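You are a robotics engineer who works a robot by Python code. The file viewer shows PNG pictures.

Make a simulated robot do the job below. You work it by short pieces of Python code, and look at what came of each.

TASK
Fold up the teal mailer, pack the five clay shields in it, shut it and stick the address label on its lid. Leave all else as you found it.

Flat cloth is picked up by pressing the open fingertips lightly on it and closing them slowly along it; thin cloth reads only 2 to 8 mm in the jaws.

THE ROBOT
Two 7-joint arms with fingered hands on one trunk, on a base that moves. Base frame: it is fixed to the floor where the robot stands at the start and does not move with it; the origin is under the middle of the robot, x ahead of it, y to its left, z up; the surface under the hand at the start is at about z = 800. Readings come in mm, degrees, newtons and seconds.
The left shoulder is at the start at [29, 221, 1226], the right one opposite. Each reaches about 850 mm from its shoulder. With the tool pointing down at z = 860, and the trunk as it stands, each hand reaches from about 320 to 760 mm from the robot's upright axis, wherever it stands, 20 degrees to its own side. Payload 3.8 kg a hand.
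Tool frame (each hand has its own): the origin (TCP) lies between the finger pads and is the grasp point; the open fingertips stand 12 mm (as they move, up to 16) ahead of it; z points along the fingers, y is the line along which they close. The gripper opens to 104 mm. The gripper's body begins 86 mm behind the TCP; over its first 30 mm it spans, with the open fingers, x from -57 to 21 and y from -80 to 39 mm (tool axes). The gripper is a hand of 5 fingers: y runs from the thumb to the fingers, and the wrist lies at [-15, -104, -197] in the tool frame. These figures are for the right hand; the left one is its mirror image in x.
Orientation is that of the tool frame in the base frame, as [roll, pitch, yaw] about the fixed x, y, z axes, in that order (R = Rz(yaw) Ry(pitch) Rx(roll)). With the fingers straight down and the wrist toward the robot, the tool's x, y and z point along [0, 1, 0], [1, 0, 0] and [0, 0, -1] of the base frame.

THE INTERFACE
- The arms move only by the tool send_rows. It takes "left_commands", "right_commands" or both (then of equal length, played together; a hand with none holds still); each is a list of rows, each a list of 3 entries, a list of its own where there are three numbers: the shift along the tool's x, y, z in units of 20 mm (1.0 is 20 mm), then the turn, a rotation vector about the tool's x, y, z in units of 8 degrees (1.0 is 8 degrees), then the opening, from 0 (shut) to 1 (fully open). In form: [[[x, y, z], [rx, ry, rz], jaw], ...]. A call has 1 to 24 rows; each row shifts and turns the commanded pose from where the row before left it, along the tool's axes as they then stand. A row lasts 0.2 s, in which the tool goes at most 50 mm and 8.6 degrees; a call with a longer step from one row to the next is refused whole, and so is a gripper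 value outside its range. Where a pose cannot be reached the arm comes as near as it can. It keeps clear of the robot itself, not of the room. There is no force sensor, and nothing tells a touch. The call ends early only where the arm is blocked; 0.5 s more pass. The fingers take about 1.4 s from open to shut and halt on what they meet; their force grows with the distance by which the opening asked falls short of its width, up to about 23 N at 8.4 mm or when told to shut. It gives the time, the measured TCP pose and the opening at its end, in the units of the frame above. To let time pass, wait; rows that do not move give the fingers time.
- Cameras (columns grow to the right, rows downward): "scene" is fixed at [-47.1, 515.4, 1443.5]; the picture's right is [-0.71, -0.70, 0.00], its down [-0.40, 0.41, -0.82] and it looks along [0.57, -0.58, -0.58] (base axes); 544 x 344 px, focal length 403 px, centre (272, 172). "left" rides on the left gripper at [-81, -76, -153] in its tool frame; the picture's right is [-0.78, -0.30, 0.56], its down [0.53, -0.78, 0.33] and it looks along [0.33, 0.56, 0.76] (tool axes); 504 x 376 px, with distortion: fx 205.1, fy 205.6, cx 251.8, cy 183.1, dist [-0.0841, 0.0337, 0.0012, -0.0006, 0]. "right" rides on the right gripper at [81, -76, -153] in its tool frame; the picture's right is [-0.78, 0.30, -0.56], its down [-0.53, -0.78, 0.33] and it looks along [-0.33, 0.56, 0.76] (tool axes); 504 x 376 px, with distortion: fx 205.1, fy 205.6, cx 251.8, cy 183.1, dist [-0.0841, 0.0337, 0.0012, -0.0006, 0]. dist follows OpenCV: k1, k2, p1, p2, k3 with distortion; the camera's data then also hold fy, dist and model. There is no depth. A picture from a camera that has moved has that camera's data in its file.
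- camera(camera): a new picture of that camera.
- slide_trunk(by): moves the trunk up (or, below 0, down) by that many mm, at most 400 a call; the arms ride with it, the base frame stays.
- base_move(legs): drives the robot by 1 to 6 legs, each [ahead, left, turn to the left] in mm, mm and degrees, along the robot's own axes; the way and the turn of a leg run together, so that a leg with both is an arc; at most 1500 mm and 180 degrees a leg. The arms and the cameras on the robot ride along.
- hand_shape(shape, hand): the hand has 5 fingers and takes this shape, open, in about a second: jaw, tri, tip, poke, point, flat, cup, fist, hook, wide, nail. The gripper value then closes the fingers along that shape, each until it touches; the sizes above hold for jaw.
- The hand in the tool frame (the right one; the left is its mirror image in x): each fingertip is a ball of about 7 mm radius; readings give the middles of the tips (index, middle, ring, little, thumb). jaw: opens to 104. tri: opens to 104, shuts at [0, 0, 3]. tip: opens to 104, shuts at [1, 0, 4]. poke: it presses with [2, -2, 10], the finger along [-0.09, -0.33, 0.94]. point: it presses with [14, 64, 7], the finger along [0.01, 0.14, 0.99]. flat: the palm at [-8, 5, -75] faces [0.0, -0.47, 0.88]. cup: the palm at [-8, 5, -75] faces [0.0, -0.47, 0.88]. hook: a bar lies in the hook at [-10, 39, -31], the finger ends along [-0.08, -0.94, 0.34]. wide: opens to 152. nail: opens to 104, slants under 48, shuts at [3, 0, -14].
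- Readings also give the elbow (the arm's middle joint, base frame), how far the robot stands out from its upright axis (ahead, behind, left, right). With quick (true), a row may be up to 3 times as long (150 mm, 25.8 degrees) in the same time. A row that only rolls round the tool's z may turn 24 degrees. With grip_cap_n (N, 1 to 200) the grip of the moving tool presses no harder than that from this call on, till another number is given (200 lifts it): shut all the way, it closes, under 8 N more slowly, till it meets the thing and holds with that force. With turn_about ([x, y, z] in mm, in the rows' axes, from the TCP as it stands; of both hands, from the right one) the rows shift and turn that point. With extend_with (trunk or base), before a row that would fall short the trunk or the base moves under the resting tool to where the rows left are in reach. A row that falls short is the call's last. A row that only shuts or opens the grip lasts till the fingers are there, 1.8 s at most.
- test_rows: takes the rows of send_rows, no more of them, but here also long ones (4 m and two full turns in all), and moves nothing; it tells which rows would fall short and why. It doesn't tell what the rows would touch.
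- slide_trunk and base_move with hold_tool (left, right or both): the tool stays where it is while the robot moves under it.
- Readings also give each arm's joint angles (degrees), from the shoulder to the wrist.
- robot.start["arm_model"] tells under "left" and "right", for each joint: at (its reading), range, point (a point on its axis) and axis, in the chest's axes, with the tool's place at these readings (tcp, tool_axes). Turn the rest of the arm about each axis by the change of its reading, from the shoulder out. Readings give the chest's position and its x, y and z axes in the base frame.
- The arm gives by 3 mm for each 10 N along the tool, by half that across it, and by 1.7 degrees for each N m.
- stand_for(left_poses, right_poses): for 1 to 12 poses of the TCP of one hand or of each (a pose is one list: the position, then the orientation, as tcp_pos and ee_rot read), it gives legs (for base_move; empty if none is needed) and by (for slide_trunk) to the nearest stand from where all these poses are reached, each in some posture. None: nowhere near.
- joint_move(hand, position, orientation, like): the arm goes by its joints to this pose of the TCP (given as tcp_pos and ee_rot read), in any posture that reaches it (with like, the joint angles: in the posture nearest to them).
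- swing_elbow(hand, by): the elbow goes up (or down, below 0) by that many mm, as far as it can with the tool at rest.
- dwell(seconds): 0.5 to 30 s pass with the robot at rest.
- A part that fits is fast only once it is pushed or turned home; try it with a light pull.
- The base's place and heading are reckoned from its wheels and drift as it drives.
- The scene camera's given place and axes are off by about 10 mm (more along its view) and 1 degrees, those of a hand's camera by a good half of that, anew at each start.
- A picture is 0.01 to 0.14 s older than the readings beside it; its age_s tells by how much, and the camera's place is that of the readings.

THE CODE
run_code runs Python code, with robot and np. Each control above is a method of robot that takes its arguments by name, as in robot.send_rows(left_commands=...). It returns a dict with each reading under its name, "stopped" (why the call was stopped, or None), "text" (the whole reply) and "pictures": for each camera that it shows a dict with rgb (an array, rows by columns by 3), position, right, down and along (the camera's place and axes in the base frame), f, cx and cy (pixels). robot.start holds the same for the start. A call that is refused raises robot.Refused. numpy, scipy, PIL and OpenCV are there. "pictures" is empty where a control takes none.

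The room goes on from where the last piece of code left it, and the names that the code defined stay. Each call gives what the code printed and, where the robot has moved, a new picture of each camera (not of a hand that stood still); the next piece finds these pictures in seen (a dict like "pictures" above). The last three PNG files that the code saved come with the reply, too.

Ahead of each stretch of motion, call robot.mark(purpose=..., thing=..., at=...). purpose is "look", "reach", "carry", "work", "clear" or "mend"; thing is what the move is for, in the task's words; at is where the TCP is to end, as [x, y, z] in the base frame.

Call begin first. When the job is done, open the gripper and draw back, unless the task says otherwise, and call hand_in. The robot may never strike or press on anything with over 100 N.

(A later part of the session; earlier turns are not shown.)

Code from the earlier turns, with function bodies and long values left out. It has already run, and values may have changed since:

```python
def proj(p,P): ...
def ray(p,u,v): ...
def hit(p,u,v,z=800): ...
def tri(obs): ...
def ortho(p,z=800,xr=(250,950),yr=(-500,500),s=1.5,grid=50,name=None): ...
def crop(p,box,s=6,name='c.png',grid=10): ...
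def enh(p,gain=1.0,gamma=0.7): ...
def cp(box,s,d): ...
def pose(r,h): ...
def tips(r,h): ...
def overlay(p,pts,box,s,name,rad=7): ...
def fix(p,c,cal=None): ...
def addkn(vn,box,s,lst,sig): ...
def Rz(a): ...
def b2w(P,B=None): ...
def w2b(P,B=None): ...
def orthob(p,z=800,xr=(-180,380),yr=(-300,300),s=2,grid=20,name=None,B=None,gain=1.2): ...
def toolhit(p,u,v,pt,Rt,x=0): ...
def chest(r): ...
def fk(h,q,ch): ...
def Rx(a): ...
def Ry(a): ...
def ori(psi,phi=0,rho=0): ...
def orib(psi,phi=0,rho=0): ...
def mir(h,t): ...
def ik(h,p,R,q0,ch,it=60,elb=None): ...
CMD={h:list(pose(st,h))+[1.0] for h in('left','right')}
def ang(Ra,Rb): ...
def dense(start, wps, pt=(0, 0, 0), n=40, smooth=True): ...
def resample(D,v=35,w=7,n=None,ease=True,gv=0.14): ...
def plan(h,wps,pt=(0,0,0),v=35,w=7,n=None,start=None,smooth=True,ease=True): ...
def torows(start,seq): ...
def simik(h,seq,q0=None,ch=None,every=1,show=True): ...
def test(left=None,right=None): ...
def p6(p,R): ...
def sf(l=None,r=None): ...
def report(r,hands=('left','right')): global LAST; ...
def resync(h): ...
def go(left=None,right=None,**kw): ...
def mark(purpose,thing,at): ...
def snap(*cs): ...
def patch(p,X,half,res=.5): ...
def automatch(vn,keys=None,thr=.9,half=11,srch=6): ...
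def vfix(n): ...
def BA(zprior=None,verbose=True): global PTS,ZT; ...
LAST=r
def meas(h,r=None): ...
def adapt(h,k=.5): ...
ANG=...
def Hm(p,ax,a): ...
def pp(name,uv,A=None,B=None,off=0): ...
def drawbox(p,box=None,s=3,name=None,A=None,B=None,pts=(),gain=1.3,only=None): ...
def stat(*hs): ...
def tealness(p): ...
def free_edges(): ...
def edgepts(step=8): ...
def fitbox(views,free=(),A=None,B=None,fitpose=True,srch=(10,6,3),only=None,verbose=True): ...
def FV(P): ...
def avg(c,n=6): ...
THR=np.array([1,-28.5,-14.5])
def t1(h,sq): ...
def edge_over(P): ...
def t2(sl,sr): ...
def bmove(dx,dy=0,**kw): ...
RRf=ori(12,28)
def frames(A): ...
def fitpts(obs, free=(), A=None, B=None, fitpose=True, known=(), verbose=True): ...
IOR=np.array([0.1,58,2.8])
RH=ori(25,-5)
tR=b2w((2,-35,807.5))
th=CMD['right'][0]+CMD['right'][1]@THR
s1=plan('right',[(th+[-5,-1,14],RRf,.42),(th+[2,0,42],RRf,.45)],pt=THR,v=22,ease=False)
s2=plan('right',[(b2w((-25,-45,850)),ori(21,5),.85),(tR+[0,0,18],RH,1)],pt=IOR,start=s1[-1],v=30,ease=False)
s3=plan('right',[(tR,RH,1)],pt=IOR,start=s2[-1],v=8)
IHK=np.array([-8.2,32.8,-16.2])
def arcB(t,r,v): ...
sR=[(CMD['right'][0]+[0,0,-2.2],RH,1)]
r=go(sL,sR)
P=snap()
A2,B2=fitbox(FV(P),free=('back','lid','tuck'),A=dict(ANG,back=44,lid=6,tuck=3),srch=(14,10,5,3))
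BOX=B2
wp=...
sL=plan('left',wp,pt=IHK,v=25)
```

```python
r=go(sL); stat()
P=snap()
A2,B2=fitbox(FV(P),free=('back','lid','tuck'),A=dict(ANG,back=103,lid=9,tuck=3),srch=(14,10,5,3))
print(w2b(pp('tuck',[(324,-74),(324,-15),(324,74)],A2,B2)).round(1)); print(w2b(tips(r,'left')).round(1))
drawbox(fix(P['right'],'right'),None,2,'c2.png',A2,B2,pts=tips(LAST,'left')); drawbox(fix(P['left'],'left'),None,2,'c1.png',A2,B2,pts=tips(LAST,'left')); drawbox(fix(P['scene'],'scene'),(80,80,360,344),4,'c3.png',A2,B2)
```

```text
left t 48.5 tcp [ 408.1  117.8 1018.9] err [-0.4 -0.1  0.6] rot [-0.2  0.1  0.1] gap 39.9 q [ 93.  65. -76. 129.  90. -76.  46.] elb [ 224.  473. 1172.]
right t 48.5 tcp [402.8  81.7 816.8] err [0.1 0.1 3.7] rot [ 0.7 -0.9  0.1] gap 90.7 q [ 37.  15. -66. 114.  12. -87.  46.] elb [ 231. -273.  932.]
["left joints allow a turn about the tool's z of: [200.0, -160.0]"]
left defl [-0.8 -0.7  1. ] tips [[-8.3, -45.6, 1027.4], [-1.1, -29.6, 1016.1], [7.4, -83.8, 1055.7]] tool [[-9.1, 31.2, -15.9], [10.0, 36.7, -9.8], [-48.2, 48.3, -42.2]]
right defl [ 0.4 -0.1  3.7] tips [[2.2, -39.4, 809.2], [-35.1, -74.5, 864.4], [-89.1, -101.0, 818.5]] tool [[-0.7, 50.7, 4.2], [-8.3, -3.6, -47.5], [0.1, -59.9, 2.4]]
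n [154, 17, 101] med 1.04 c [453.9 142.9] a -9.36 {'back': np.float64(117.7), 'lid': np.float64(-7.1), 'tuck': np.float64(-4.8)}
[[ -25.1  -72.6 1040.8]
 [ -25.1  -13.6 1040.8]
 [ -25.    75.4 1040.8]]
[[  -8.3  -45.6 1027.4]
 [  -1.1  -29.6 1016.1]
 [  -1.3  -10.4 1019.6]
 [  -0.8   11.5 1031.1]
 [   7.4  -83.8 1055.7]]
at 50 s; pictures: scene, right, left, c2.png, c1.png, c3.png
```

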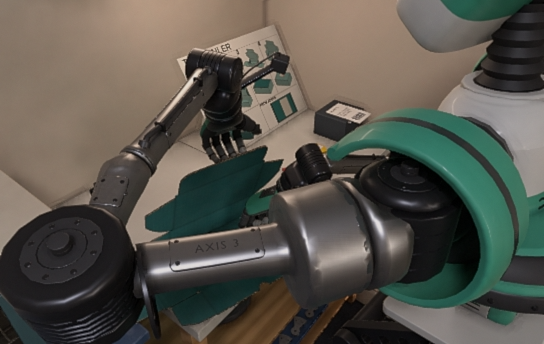

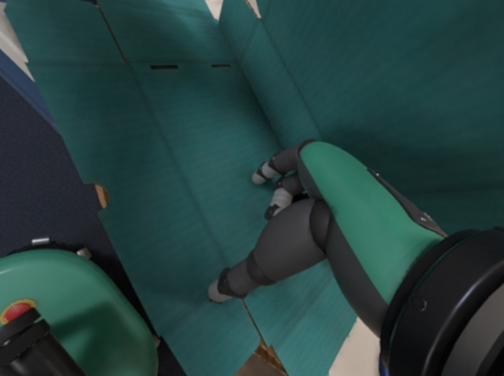

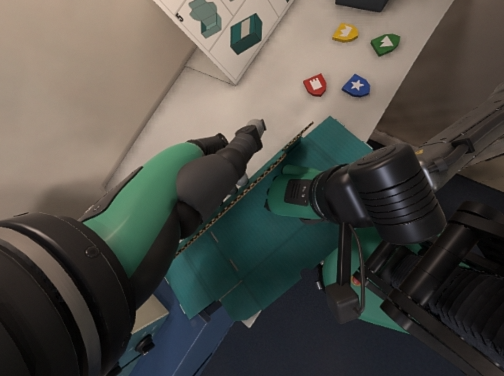

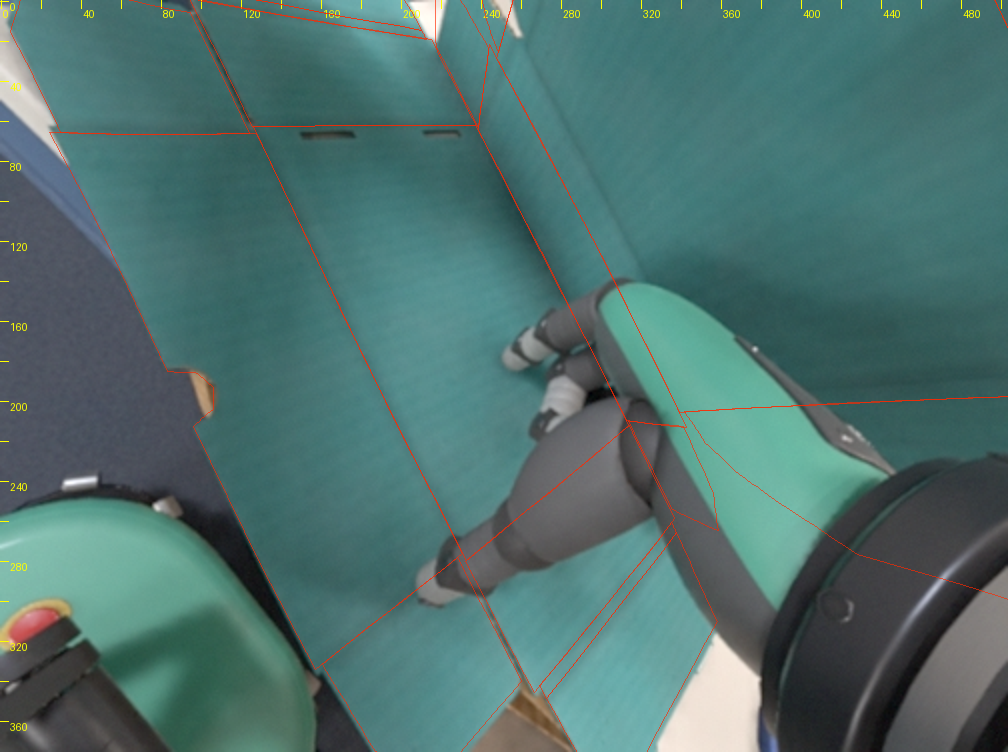

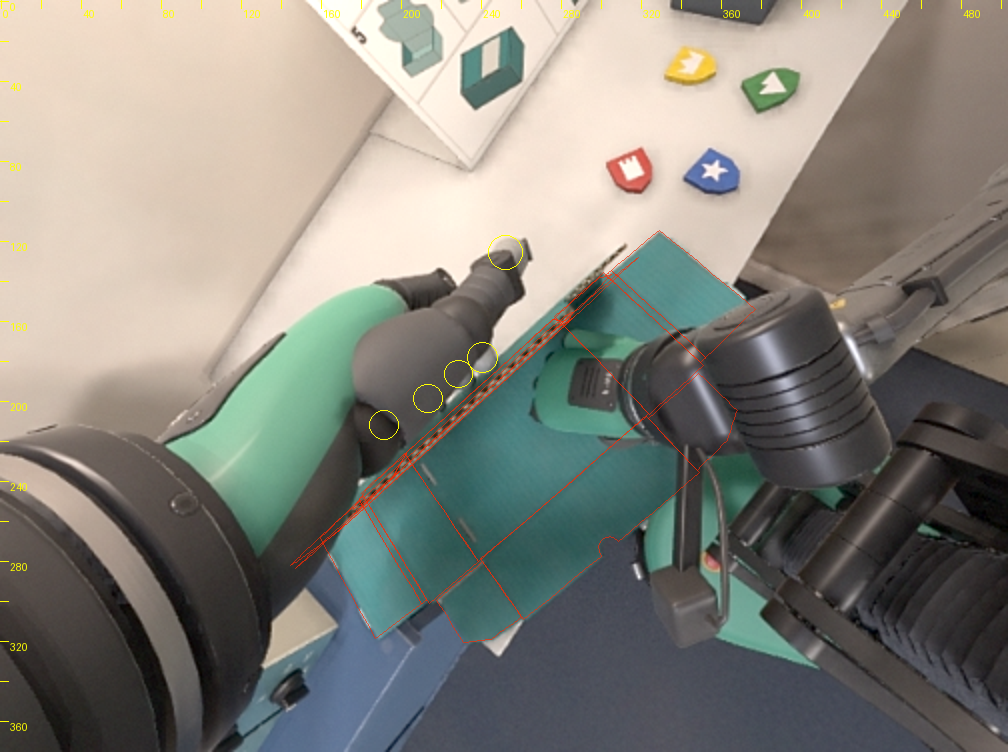

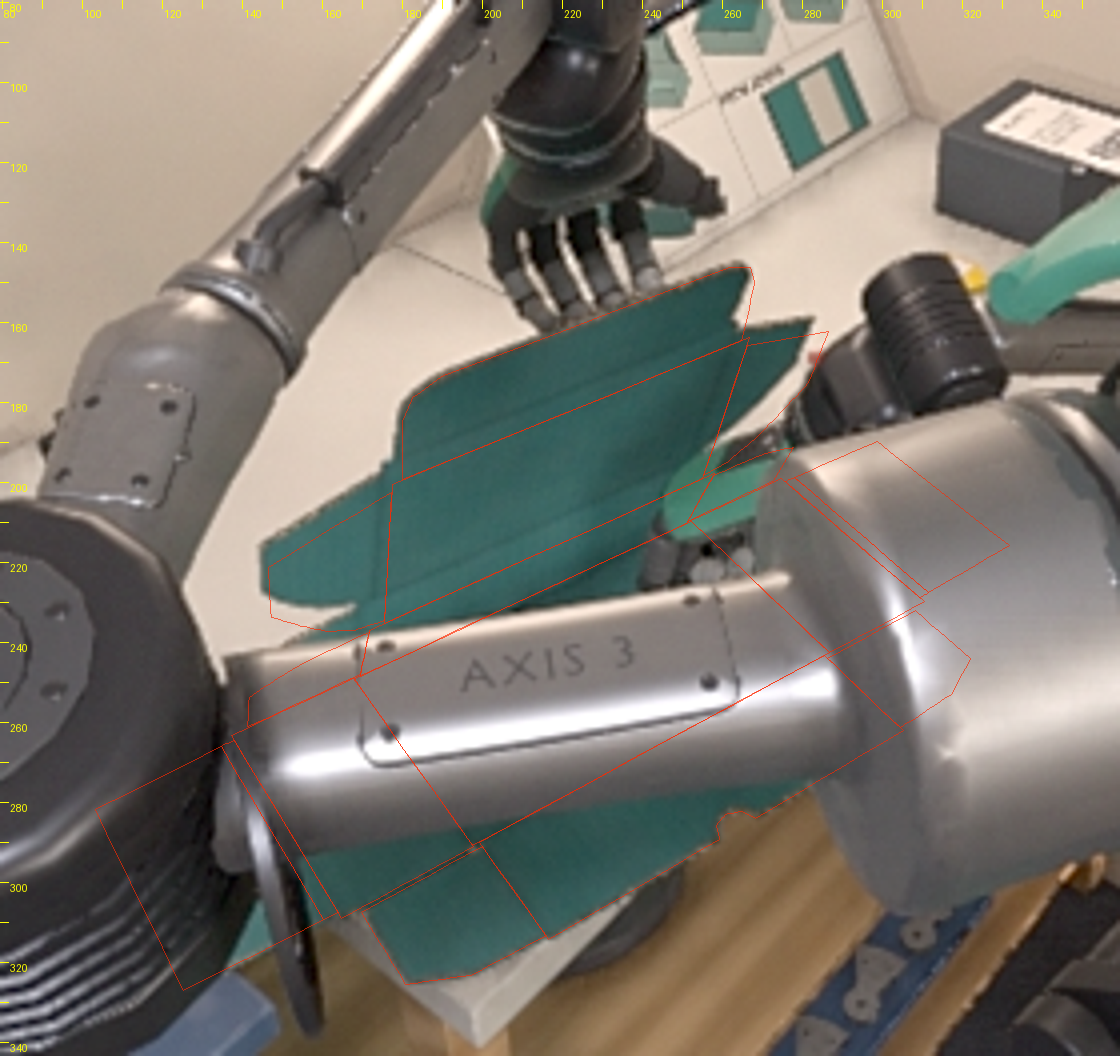

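```python
pl,pr,ps=[fix(P[c],c) for c in('left','right','scene')]
ob=[(pr,'back',(133.5,98),(260.5,18)),(ps,'wingR',(237,-155),(282.5,159)),(ps,'wingL',(237,155),(144.8,215.3)),(ps,'lid',(263.5,97),(175.3,196)),(pl,'wingR',(237,-155),(312.3,122.3)),(ps,'tuck',(263.5,-92),(263,160)),(ps,'tuck',(321,-81),(265,145))]
A2,B2=fitpts(ob,('back','lid','tuck'),dict(ANG,back=100,lid=10),BOX,fitpose=False)
drawbox(ps,(120,120,320,260),6,'c3.png',A2,B2);drawbox(pr,(150,0,400,200),5,'c2.png',A2,B2)
```

```text
res [7.8 1.8 0.6 0.5 2.1 0.7 0.1] c [452.8 141.6] a -9.30 {'back': 104.2, 'lid': 8.1, 'tuck': 2.1}
at 50 s; pictures: c3.png, c2.png
```

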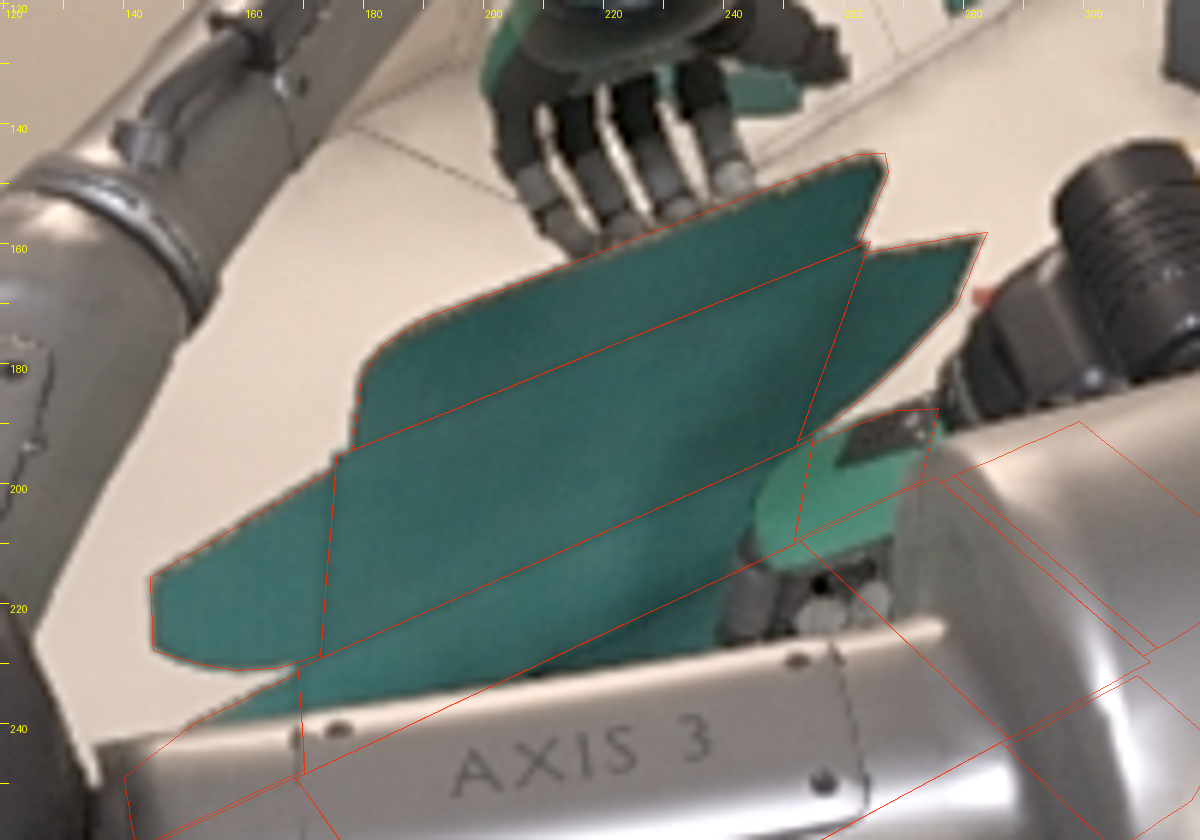

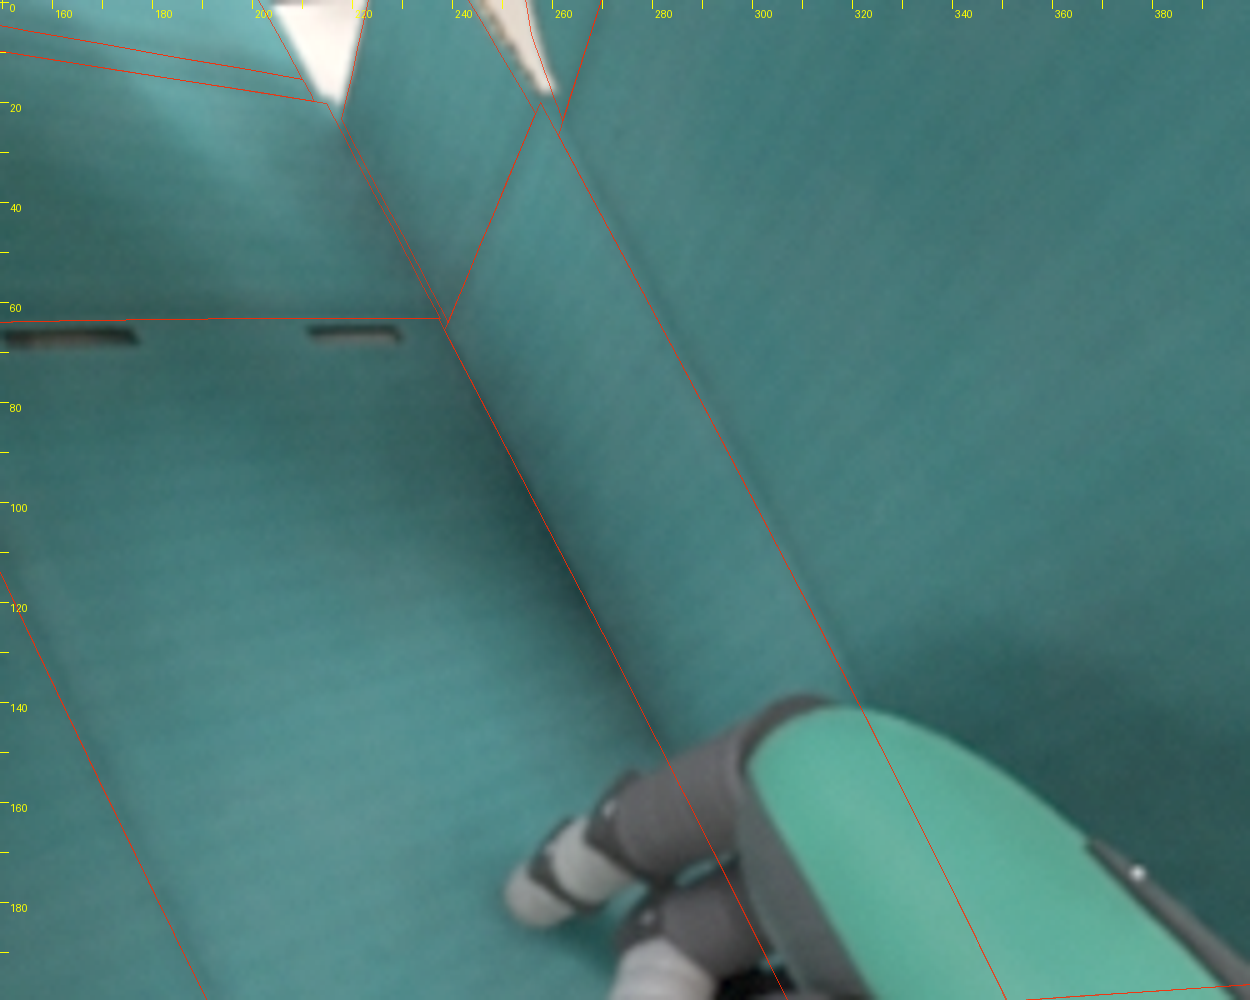

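```python
wp=[(arcB(94,243,-45),ori(-22,-14,-12),1),(arcB(90,285,-40),ori(-22,-14,-12),1)]
mark('clear','teal mailer',wp[-1][0]-wp[-1][1]@IHK)
r=go(plan('left',wp,pt=IHK,v=28)); stat()
P=snap(); pl,pr,ps=[fix(P[c],c) for c in('left','right','scene')]
drawbox(ps,(100,80,340,280),5,'c3.png',dict(ANG,back=90,lid=0,tuck=0));drawbox(pl,None,2,'c2.png',dict(ANG,back=90,lid=0,tuck=0))
```

```text
left t 52.9 tcp [ 480.9  112.6 1074.5] err [-0.8  1.9 -2.2] rot [ 0.1  0.2 -0.4] gap 39.9 q [ 98.  54. -74. 111.  93. -81.  39.] elb [ 269.  439. 1189.]
right t 52.9 tcp [402.6  81.7 816.9] err [-0.1  0.1  3.8] rot [ 0.7 -0.9  0.2] gap 92.7 q [ 37.  15. -66. 114.  12. -87.  46.] elb [ 230. -277.  930.]
["left joints allow a turn about the tool's z of: [120.0, -140.0]"]
left defl [-0.5  1.2 -1.1] tips [[66.2, -39.0, 1084.2], [71.7, -23.1, 1072.9], [78.8, -77.1, 1112.9]] tool [[-8.7, 33.2, -16.7], [10.0, 36.7, -9.8], [-48.2, 48.3, -42.2]]
right defl [0.2 0.6 3.6] tips [[2.1, -38.5, 808.9], [-35.3, -74.5, 864.5], [-89.3, -101.1, 818.6]] tool [[-0.1, 51.3, 4.5], [-8.3, -3.6, -47.5], [0.1, -59.9, 2.4]]
at 54 s; pictures: scene, left, c3.png, c2.png
```

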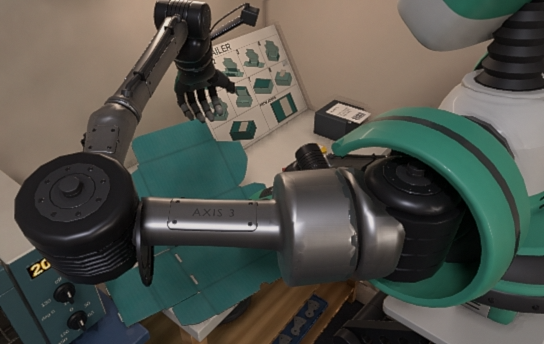

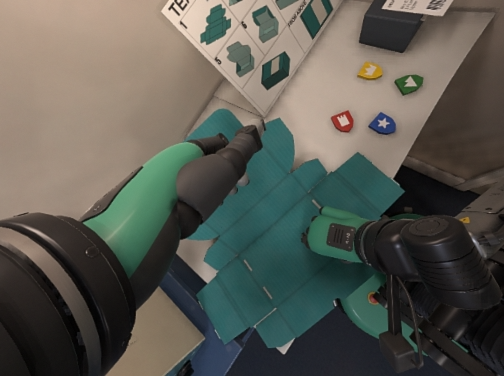

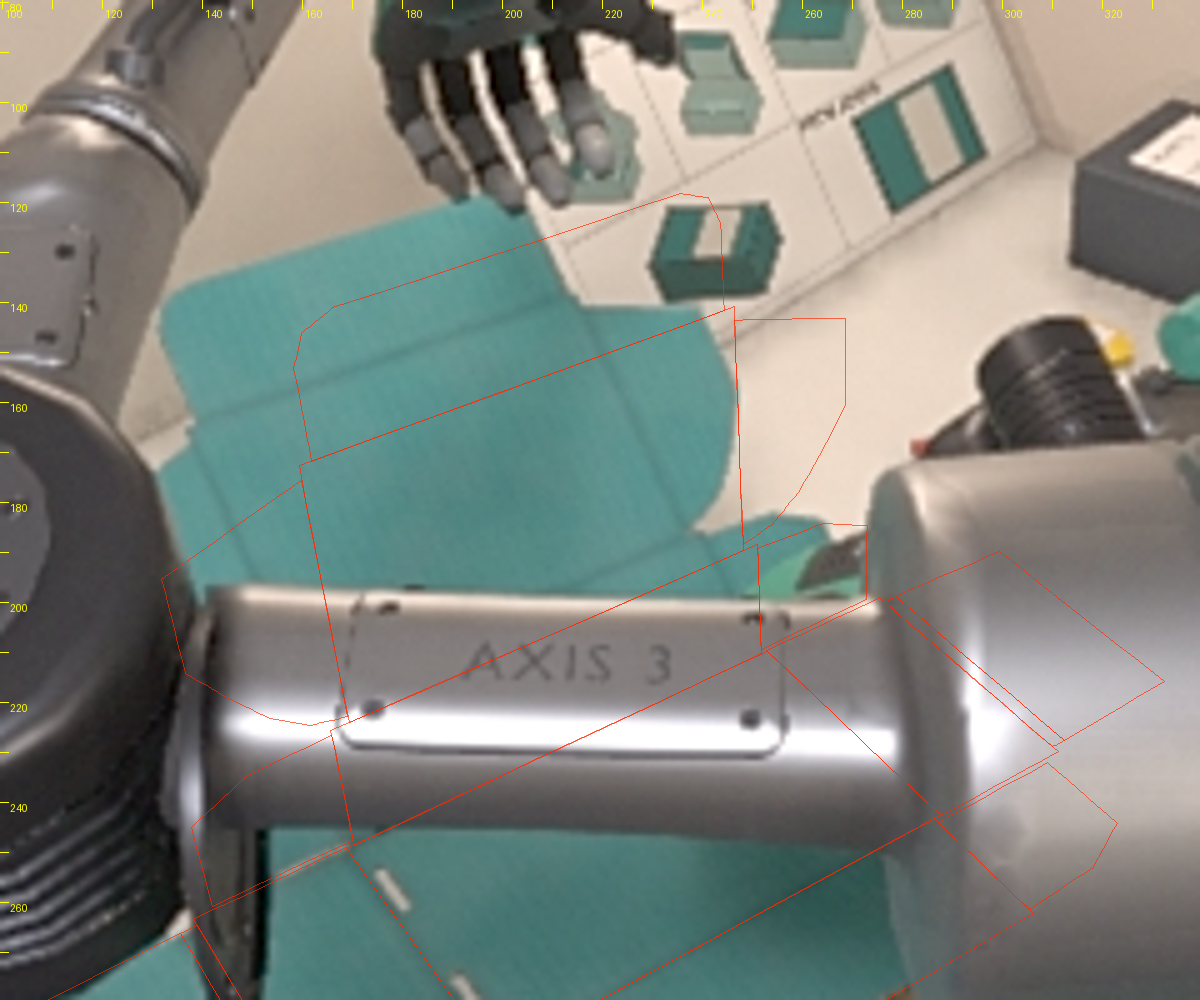

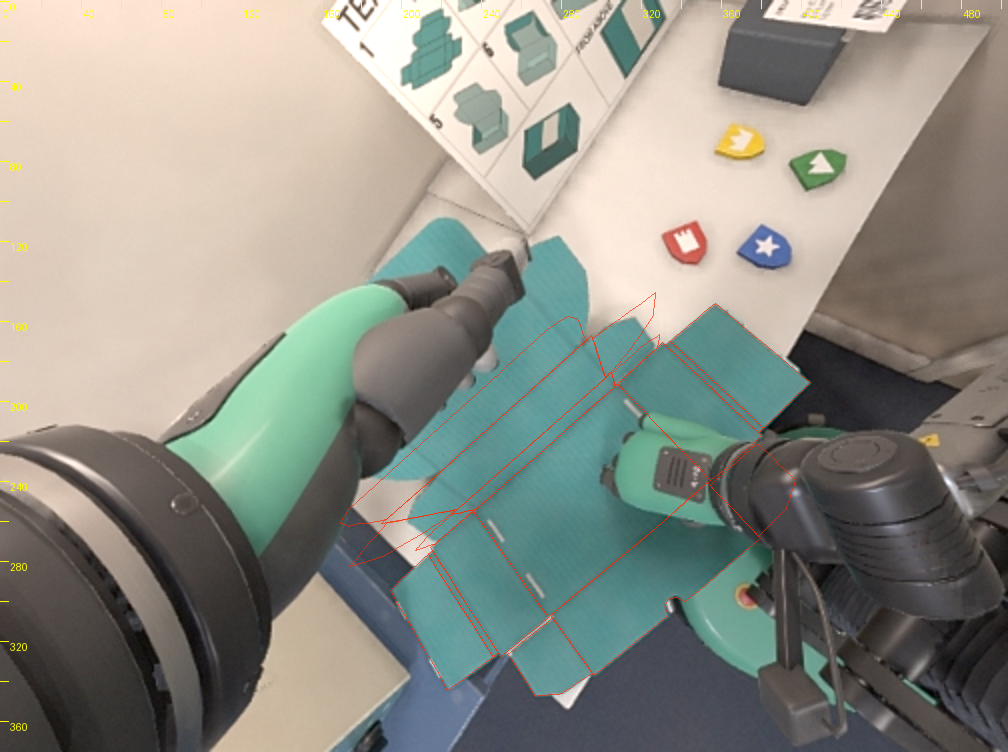

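```python
A2,B2=fitbox(FV(P),free=('back','lid','tuck'),A=dict(ANG,back=47,lid=-2,tuck=0),srch=(10,5,3))
drawbox(ps,(100,80,340,280),5,'c3.png',A2,B2);drawbox(pr,None,2,'c2.png',A2,B2)
```

```text
n [91, 62, 97] med 0.40 c [452.  141.5] a -9.27 {'back': np.float64(45.6), 'lid': np.float64(-2.1), 'tuck': np.float64(2.2)}
at 54 s; pictures: c3.png, c2.png
```

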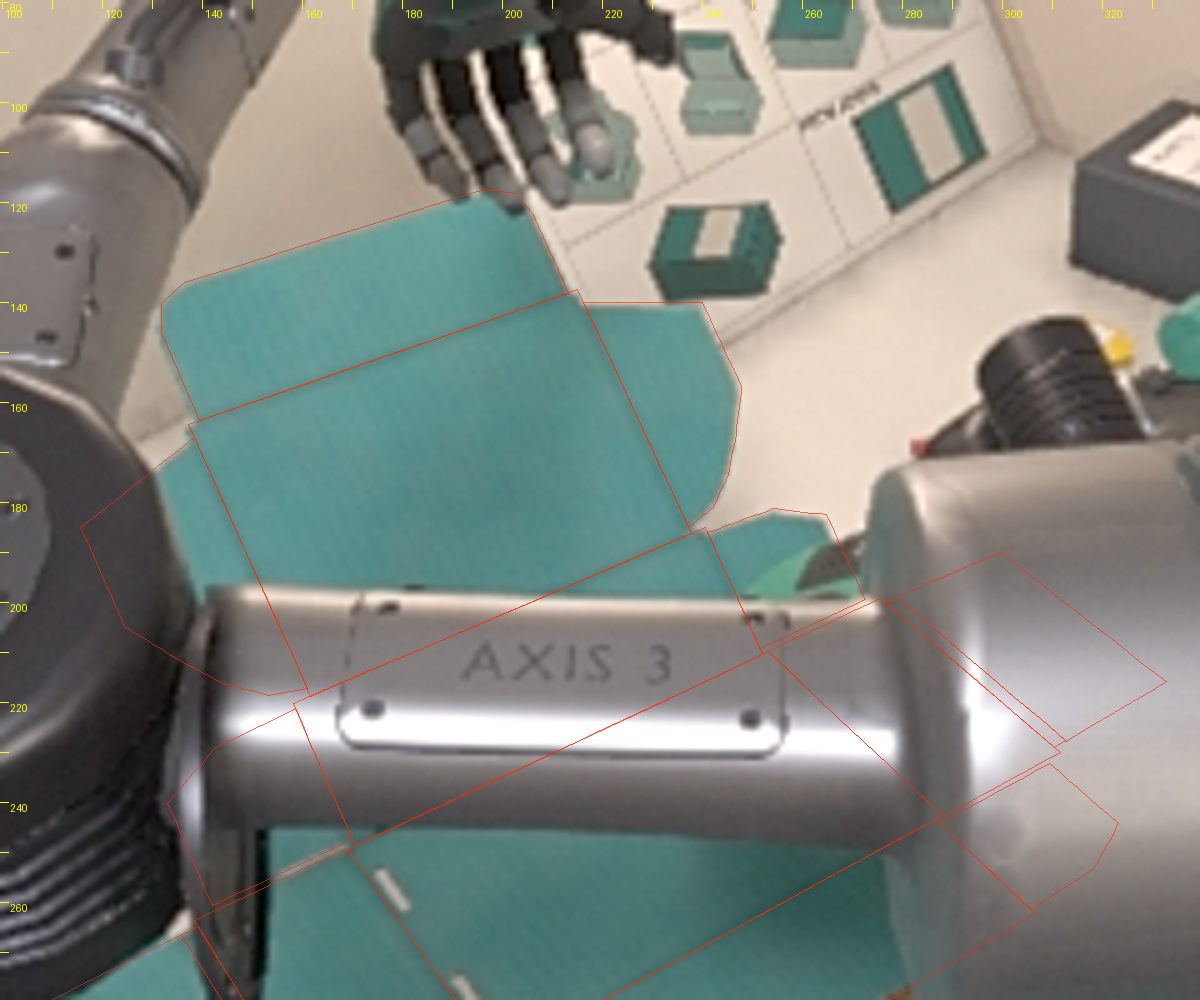

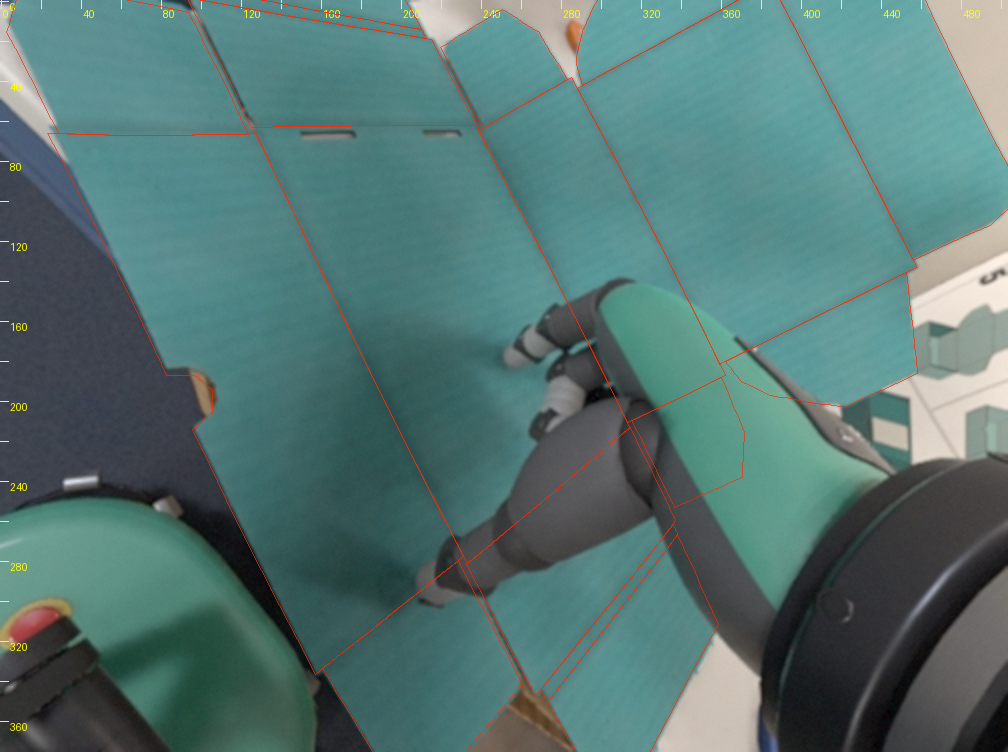

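```python
BOX=B2; ANG.update(A2); adapt('left',.5)
RH2=ori(16,15); tR=b2w((-50,0,806.5))
cur=CMD['right'][0]+CMD['right'][1]@IOR
sR=plan('right',[(cur+[0,0,22],RH,1),(b2w((-57,-6,850)),RH2,1),(tR+[-4,0,16],RH2,1),(tR,RH2,1)],pt=IOR,v=18)
print([ (w2b(p+R@np.array([0,-60,2])).round().tolist()) for p,R,g in sR])
sL=plan('left',[(arcB(60,292,-42),ori(-23,-6,-13),1),(arcB(40,280,-42),ori(-24,0,-14),1),(arcB(39,240,-42),ori(-24,0,-14),1)],pt=IHK,v=32)
N=max(len(sL),len(sR)); sL+=[sL[-1]]*(N-len(sL))
wp=[(arcB(t,r_,v),ori(ps_,ph,ro),1) for t,r_,v,ps_,ph,ro in((58,235,-42,-24,-2,-13),(80,230,-42,-23,-7,-12),(100,215,-40,-22,-14,-12),(120,190,-38,-22,-20,-12),(140,168,-36,-22,-26,-12))]
sL2=plan('left',wp,pt=IHK,v=30,start=sL[-1])
t2(sL+sL2,sR); simik('left',sL+sL2,every=5); print(len(sL),len(sL2),len(sR))
```

```text
[[-89.0, -101.0, 825.0], [-90.0, -100.0, 838.0], [-105.0, -92.0, 837.0], [-121.0, -84.0, 835.0], [-137.0, -75.0, 832.0], [-152.0, -65.0, 828.0], [-160.0, -53.0, 818.0], [-158.0, -50.0, 801.0], [-155.0, -49.0, 785.0], [-153.0, -49.0, 777.0]]
24 ['every row is in reach']
0 [ 496.  108. 1075.] q [ 98.  52. -74. 109.  92. -80.  38.] e0.0 elb [ 274.  434. 1189.] wr [ 467.  185. 1283.]
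5 [ 637.   82. 1033.] q [ 94.  36. -76.  80.  86. -67.  23.] e0.0 elb [ 326.  370. 1169.] wr [ 582.  172. 1230.]
10 [667.  76. 934.] q [ 84.  34. -79.  75.  81. -52.  20.] e0.0 elb [ 325.  362. 1123.] wr [ 597.  176. 1122.]
15 [ 557.   95. 1006.] q [ 90.  50. -78. 104.  81. -65.  34.] e0.0 elb [ 282.  426. 1157.] wr [ 500.  184. 1204.]
20 [416. 122. 988.] q [ 90.  64. -78. 128.  86. -73.  44.] e0.0 elb [ 225.  472. 1162.] wr [ 399.  195. 1199.]
24 [354. 137. 907.] q [ 82.  68. -85. 133.  81. -71.  44.] e0.0 elb [ 206.  481. 1143.] wr [ 370.  196. 1122.]
11 14 10
at 57 s; pictures: scene
```

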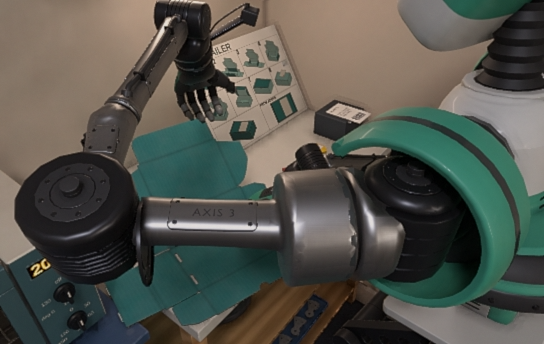

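```python
mark('reach','teal mailer',sL[-1][0])
r=go(sL,sR); stat()
P=snap(); A2,B2=fitbox(FV(P),free=('back','lid','tuck'),srch=(8,5,3))
```

```text
left t 60.0 tcp [666.1  75.2 934.5] err [-1.  -1.   0.2] rot [ 0.1 -0.3  0. ] gap 39.9 q [ 84.  35. -79.  76.  80. -52.  21.] elb [ 323.  365. 1124.]
right t 60.0 tcp [347.  133.6 793.9] err [-1.1 -0.2 -0.3] rot [-0.  -0.2  0.1] gap 92.5 q [ 30.  11. -84. 113. -24. -86.  70.] elb [ 192. -252.  907.]
["left joints allow a turn about the tool's z of: [60.0, -100.0]", "right joints allow a turn about the tool's z of: [50.0, -270.0]"]
left defl [-0.9 -0.9  0.3] tips [[252.9, -43.6, 952.9], [260.5, -28.5, 941.8], [259.2, -78.6, 987.1]] tool [[-8.7, 33.2, -16.7], [10.0, 36.7, -9.8], [-48.2, 48.3, -42.2]]
right defl [-0.6 -0.6  0.3] tips [[-50.3, -0.2, 807.9], [-113.2, -38.9, 838.8], [-154.0, -49.1, 775.9]] tool [[-0.2, 59.2, 1.6], [-8.3, -3.6, -47.5], [0.1, -59.9, 2.4]]
n [47, 85, 87] med 0.62 c [452.6 142.3] a -9.09 {'back': np.float64(47.8), 'lid': np.float64(-5.6), 'tuck': np.float64(2.9)}
at 62 s; pictures: scene, right, left
```

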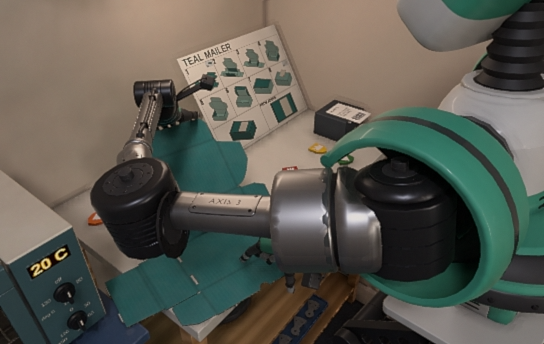

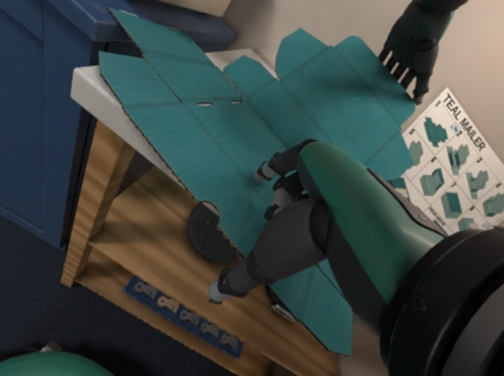

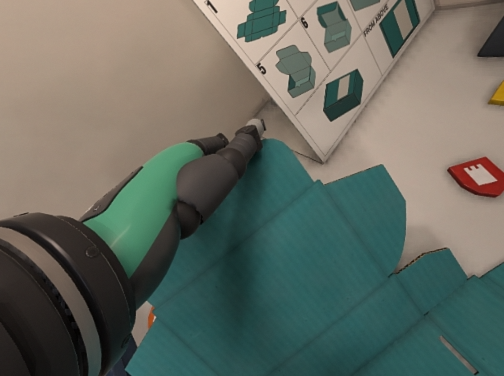

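```python
mark('work','teal mailer',sL2[-1][0])
sR=[(CMD['right'][0]+[0,0,-3.2],RH2,1)]
r=go([tuple(CMD['left'])]+sL2,sR); stat()
P=snap(); pl,pr,ps=[fix(P[c],c) for c in('left','right','scene')]
A0=dict(ANG,back=138,lid=7,tuck=0)
drawbox(ps,(100,150,340,344),5,'c3.png',A0);drawbox(pr,None,2,'c2.png',A0,pts=tips(r,'left')[:4]);drawbox(pl,None,2,'c1.png',A0)
```

```text
left t 65.5 tcp [356.2 139.4 906.6] err [ 1.8  2.4 -0.5] rot [-0.1 -0.3  0.1] gap 39.8 q [ 83.  68. -86. 133.  82. -71.  43.] elb [ 203.  482. 1144.]
right t 65.5 tcp [349.5 133.8 795.6] err [1.4 0.  4.6] rot [ 0.5 -1.1 -0. ] gap 96.4 q [ 31.  11. -85. 113. -25. -86.  71.] elb [ 199. -251.  910.]
["left joints allow a turn about the tool's z of: [200.0, -150.0]", "right joints allow a turn about the tool's z of: [50.0, -100.0]"]
left defl [1.5 2.2 0.4] tips [[-59.8, -33.8, 909.0], [-55.8, -17.1, 899.0], [-43.5, -73.6, 933.3]] tool [[-8.7, 33.2, -16.7], [10.2, 36.1, -11.2], [-48.2, 48.3, -42.2]]
right defl [1.5 0.3 5. ] tips [[-52.4, -2.1, 806.5], [-111.4, -38.9, 840.2], [-151.4, -48.2, 776.6]] tool [[-0.4, 53.3, 4.1], [-8.3, -3.6, -47.5], [0.1, -59.9, 2.4]]
at 67 s; pictures: scene, left, c3.png, c2.png, c1.png
```

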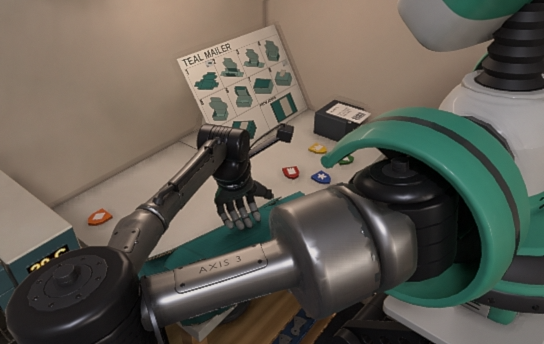

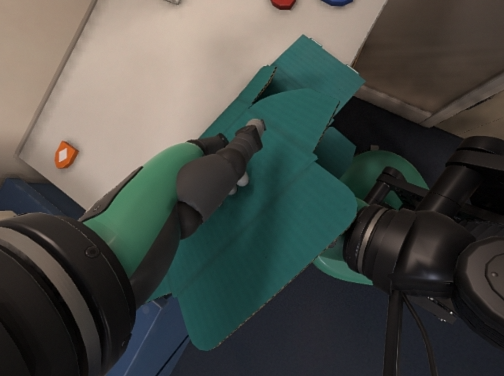

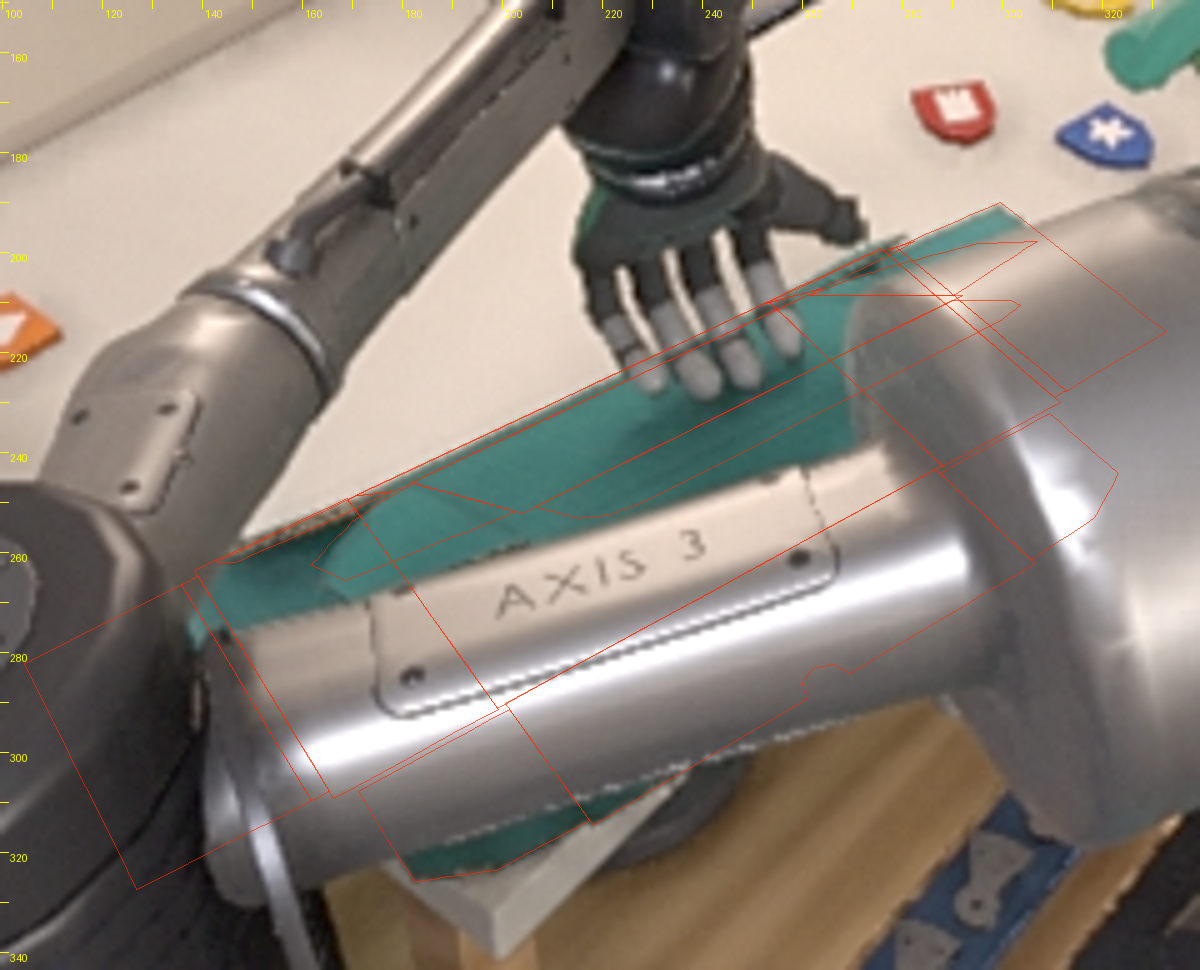

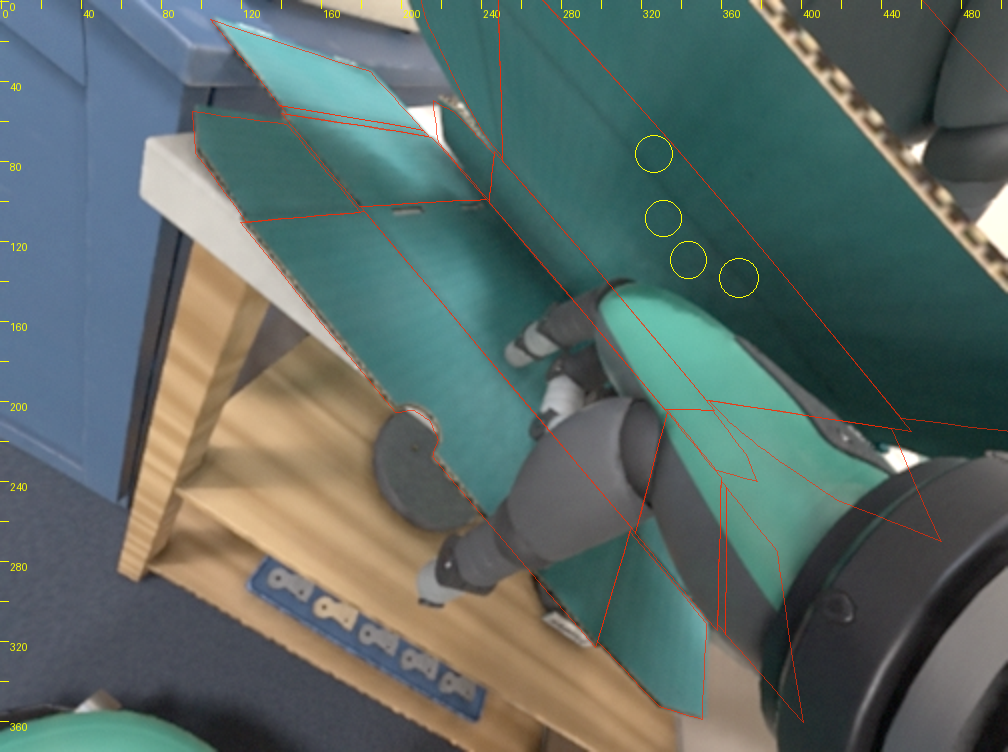

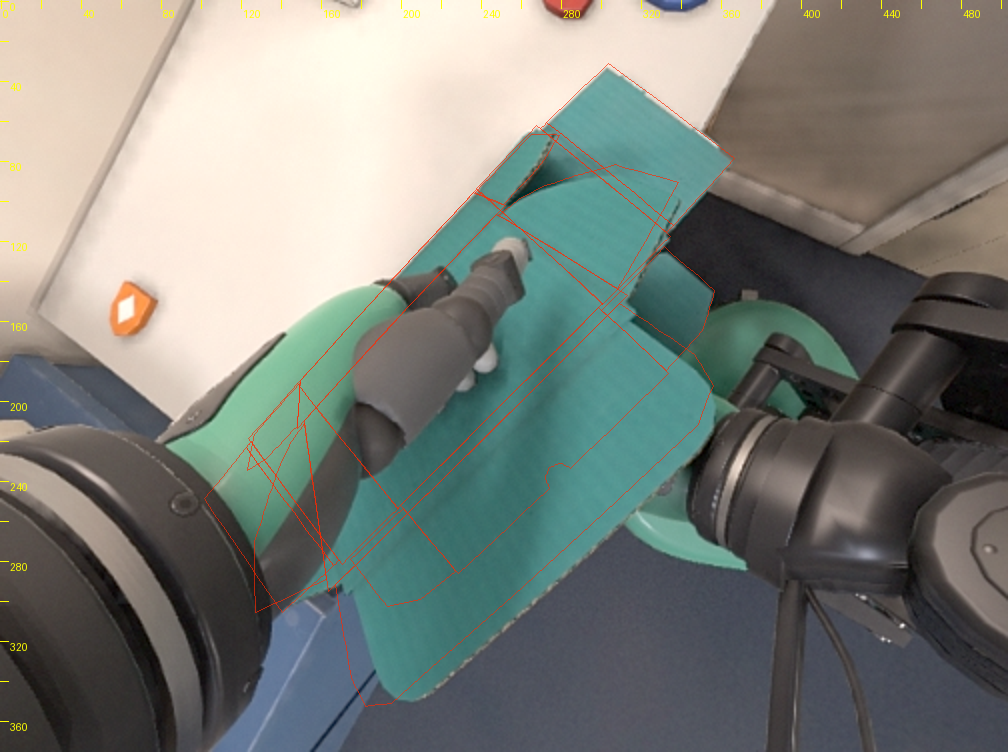

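```python
ob=[(pl,'wingR',(237,-155),(339.5,100)),(pl,'lid',(263.5,-97),(314,152)),(pl,'earBR',(116,-167.5),(276.5,68)),(pr,'earBL',(116,167.5),(222,49)),(pl,'lid',(263.5,97),(172,296))]
A2,B2=fitpts(ob,('back','lid'),A0,BOX,fitpose=False)
wp=[(arcB(t,r_,v),ori(ps_,ph,ro),1) for t,r_,v,ps_,ph,ro in((120,190,-38,-22,-20,-12),(100,218,-40,-22,-14,-12),(86,234,-42,-23,-9,-12),(70,238,-42,-23,-5,-12))]
sL=plan('left',wp,pt=IHK,v=28); mark('clear','teal mailer',sL[-1][0])
r=go(sL); stat()
P=snap(); pl,pr,ps=[fix(P[c],c) for c in('left','right','scene')]
A2,B2=fitbox(FV(P),free=('back','lid','tuck'),A=dict(ANG,back=76,lid=0,tuck=0),srch=(14,10,5,3))
drawbox(ps,(100,80,340,280),5,'c3.png',A2,B2);drawbox(pr,None,2,'c2.png',A2,B2,pts=tips(r,'left')[:4]);drawbox(pl,None,2,'c1.png',A2,B2)
```

```text
res [4.1 2.2 3.5 3.9 1.3] c [452.  141.5] a -9.27 {'back': 133.9, 'lid': 17.5}
left t 70.2 tcp [ 562.8   93.8 1011.3] err [ 0.4 -0.5  1.3] rot [ 0.1 -0.   0.1] gap 39.6 q [ 91.  49. -78. 102.  81. -66.  34.] elb [ 288.  422. 1162.]
right t 70.2 tcp [349.7 133.8 795.8] err [1.6 0.  4.8] rot [ 0.5 -1.1 -0. ] gap 96.4 q [ 31.  11. -85. 113. -25. -86.  71.] elb [ 193. -250.  912.]
["left joints allow a turn about the tool's z of: [120.0, -150.0]"]
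left defl [ 0.8 -0.2  1.6] tips [[149.3, -42.8, 1026.5], [156.2, -27.9, 1015.8], [158.1, -79.7, 1058.3]] tool [[-8.7, 33.2, -16.7], [9.3, 37.0, -9.8], [-48.2, 48.3, -42.2]]
right defl [1.8 0.2 5.1] tips [[-52.2, -2.1, 806.7], [-111.2, -38.8, 840.4], [-151.2, -48.2, 776.8]] tool [[-0.4, 53.3, 4.1], [-8.3, -3.6, -47.5], [0.1, -59.9, 2.4]]
n [77, 64, 98] med 0.46 c [451.6 141.3] a -9.34 {'back': np.float64(72.5), 'lid': np.float64(-1.4), 'tuck': np.float64(1.0)}
at 72 s; pictures: scene, left, c3.png, c2.png, c1.png
```

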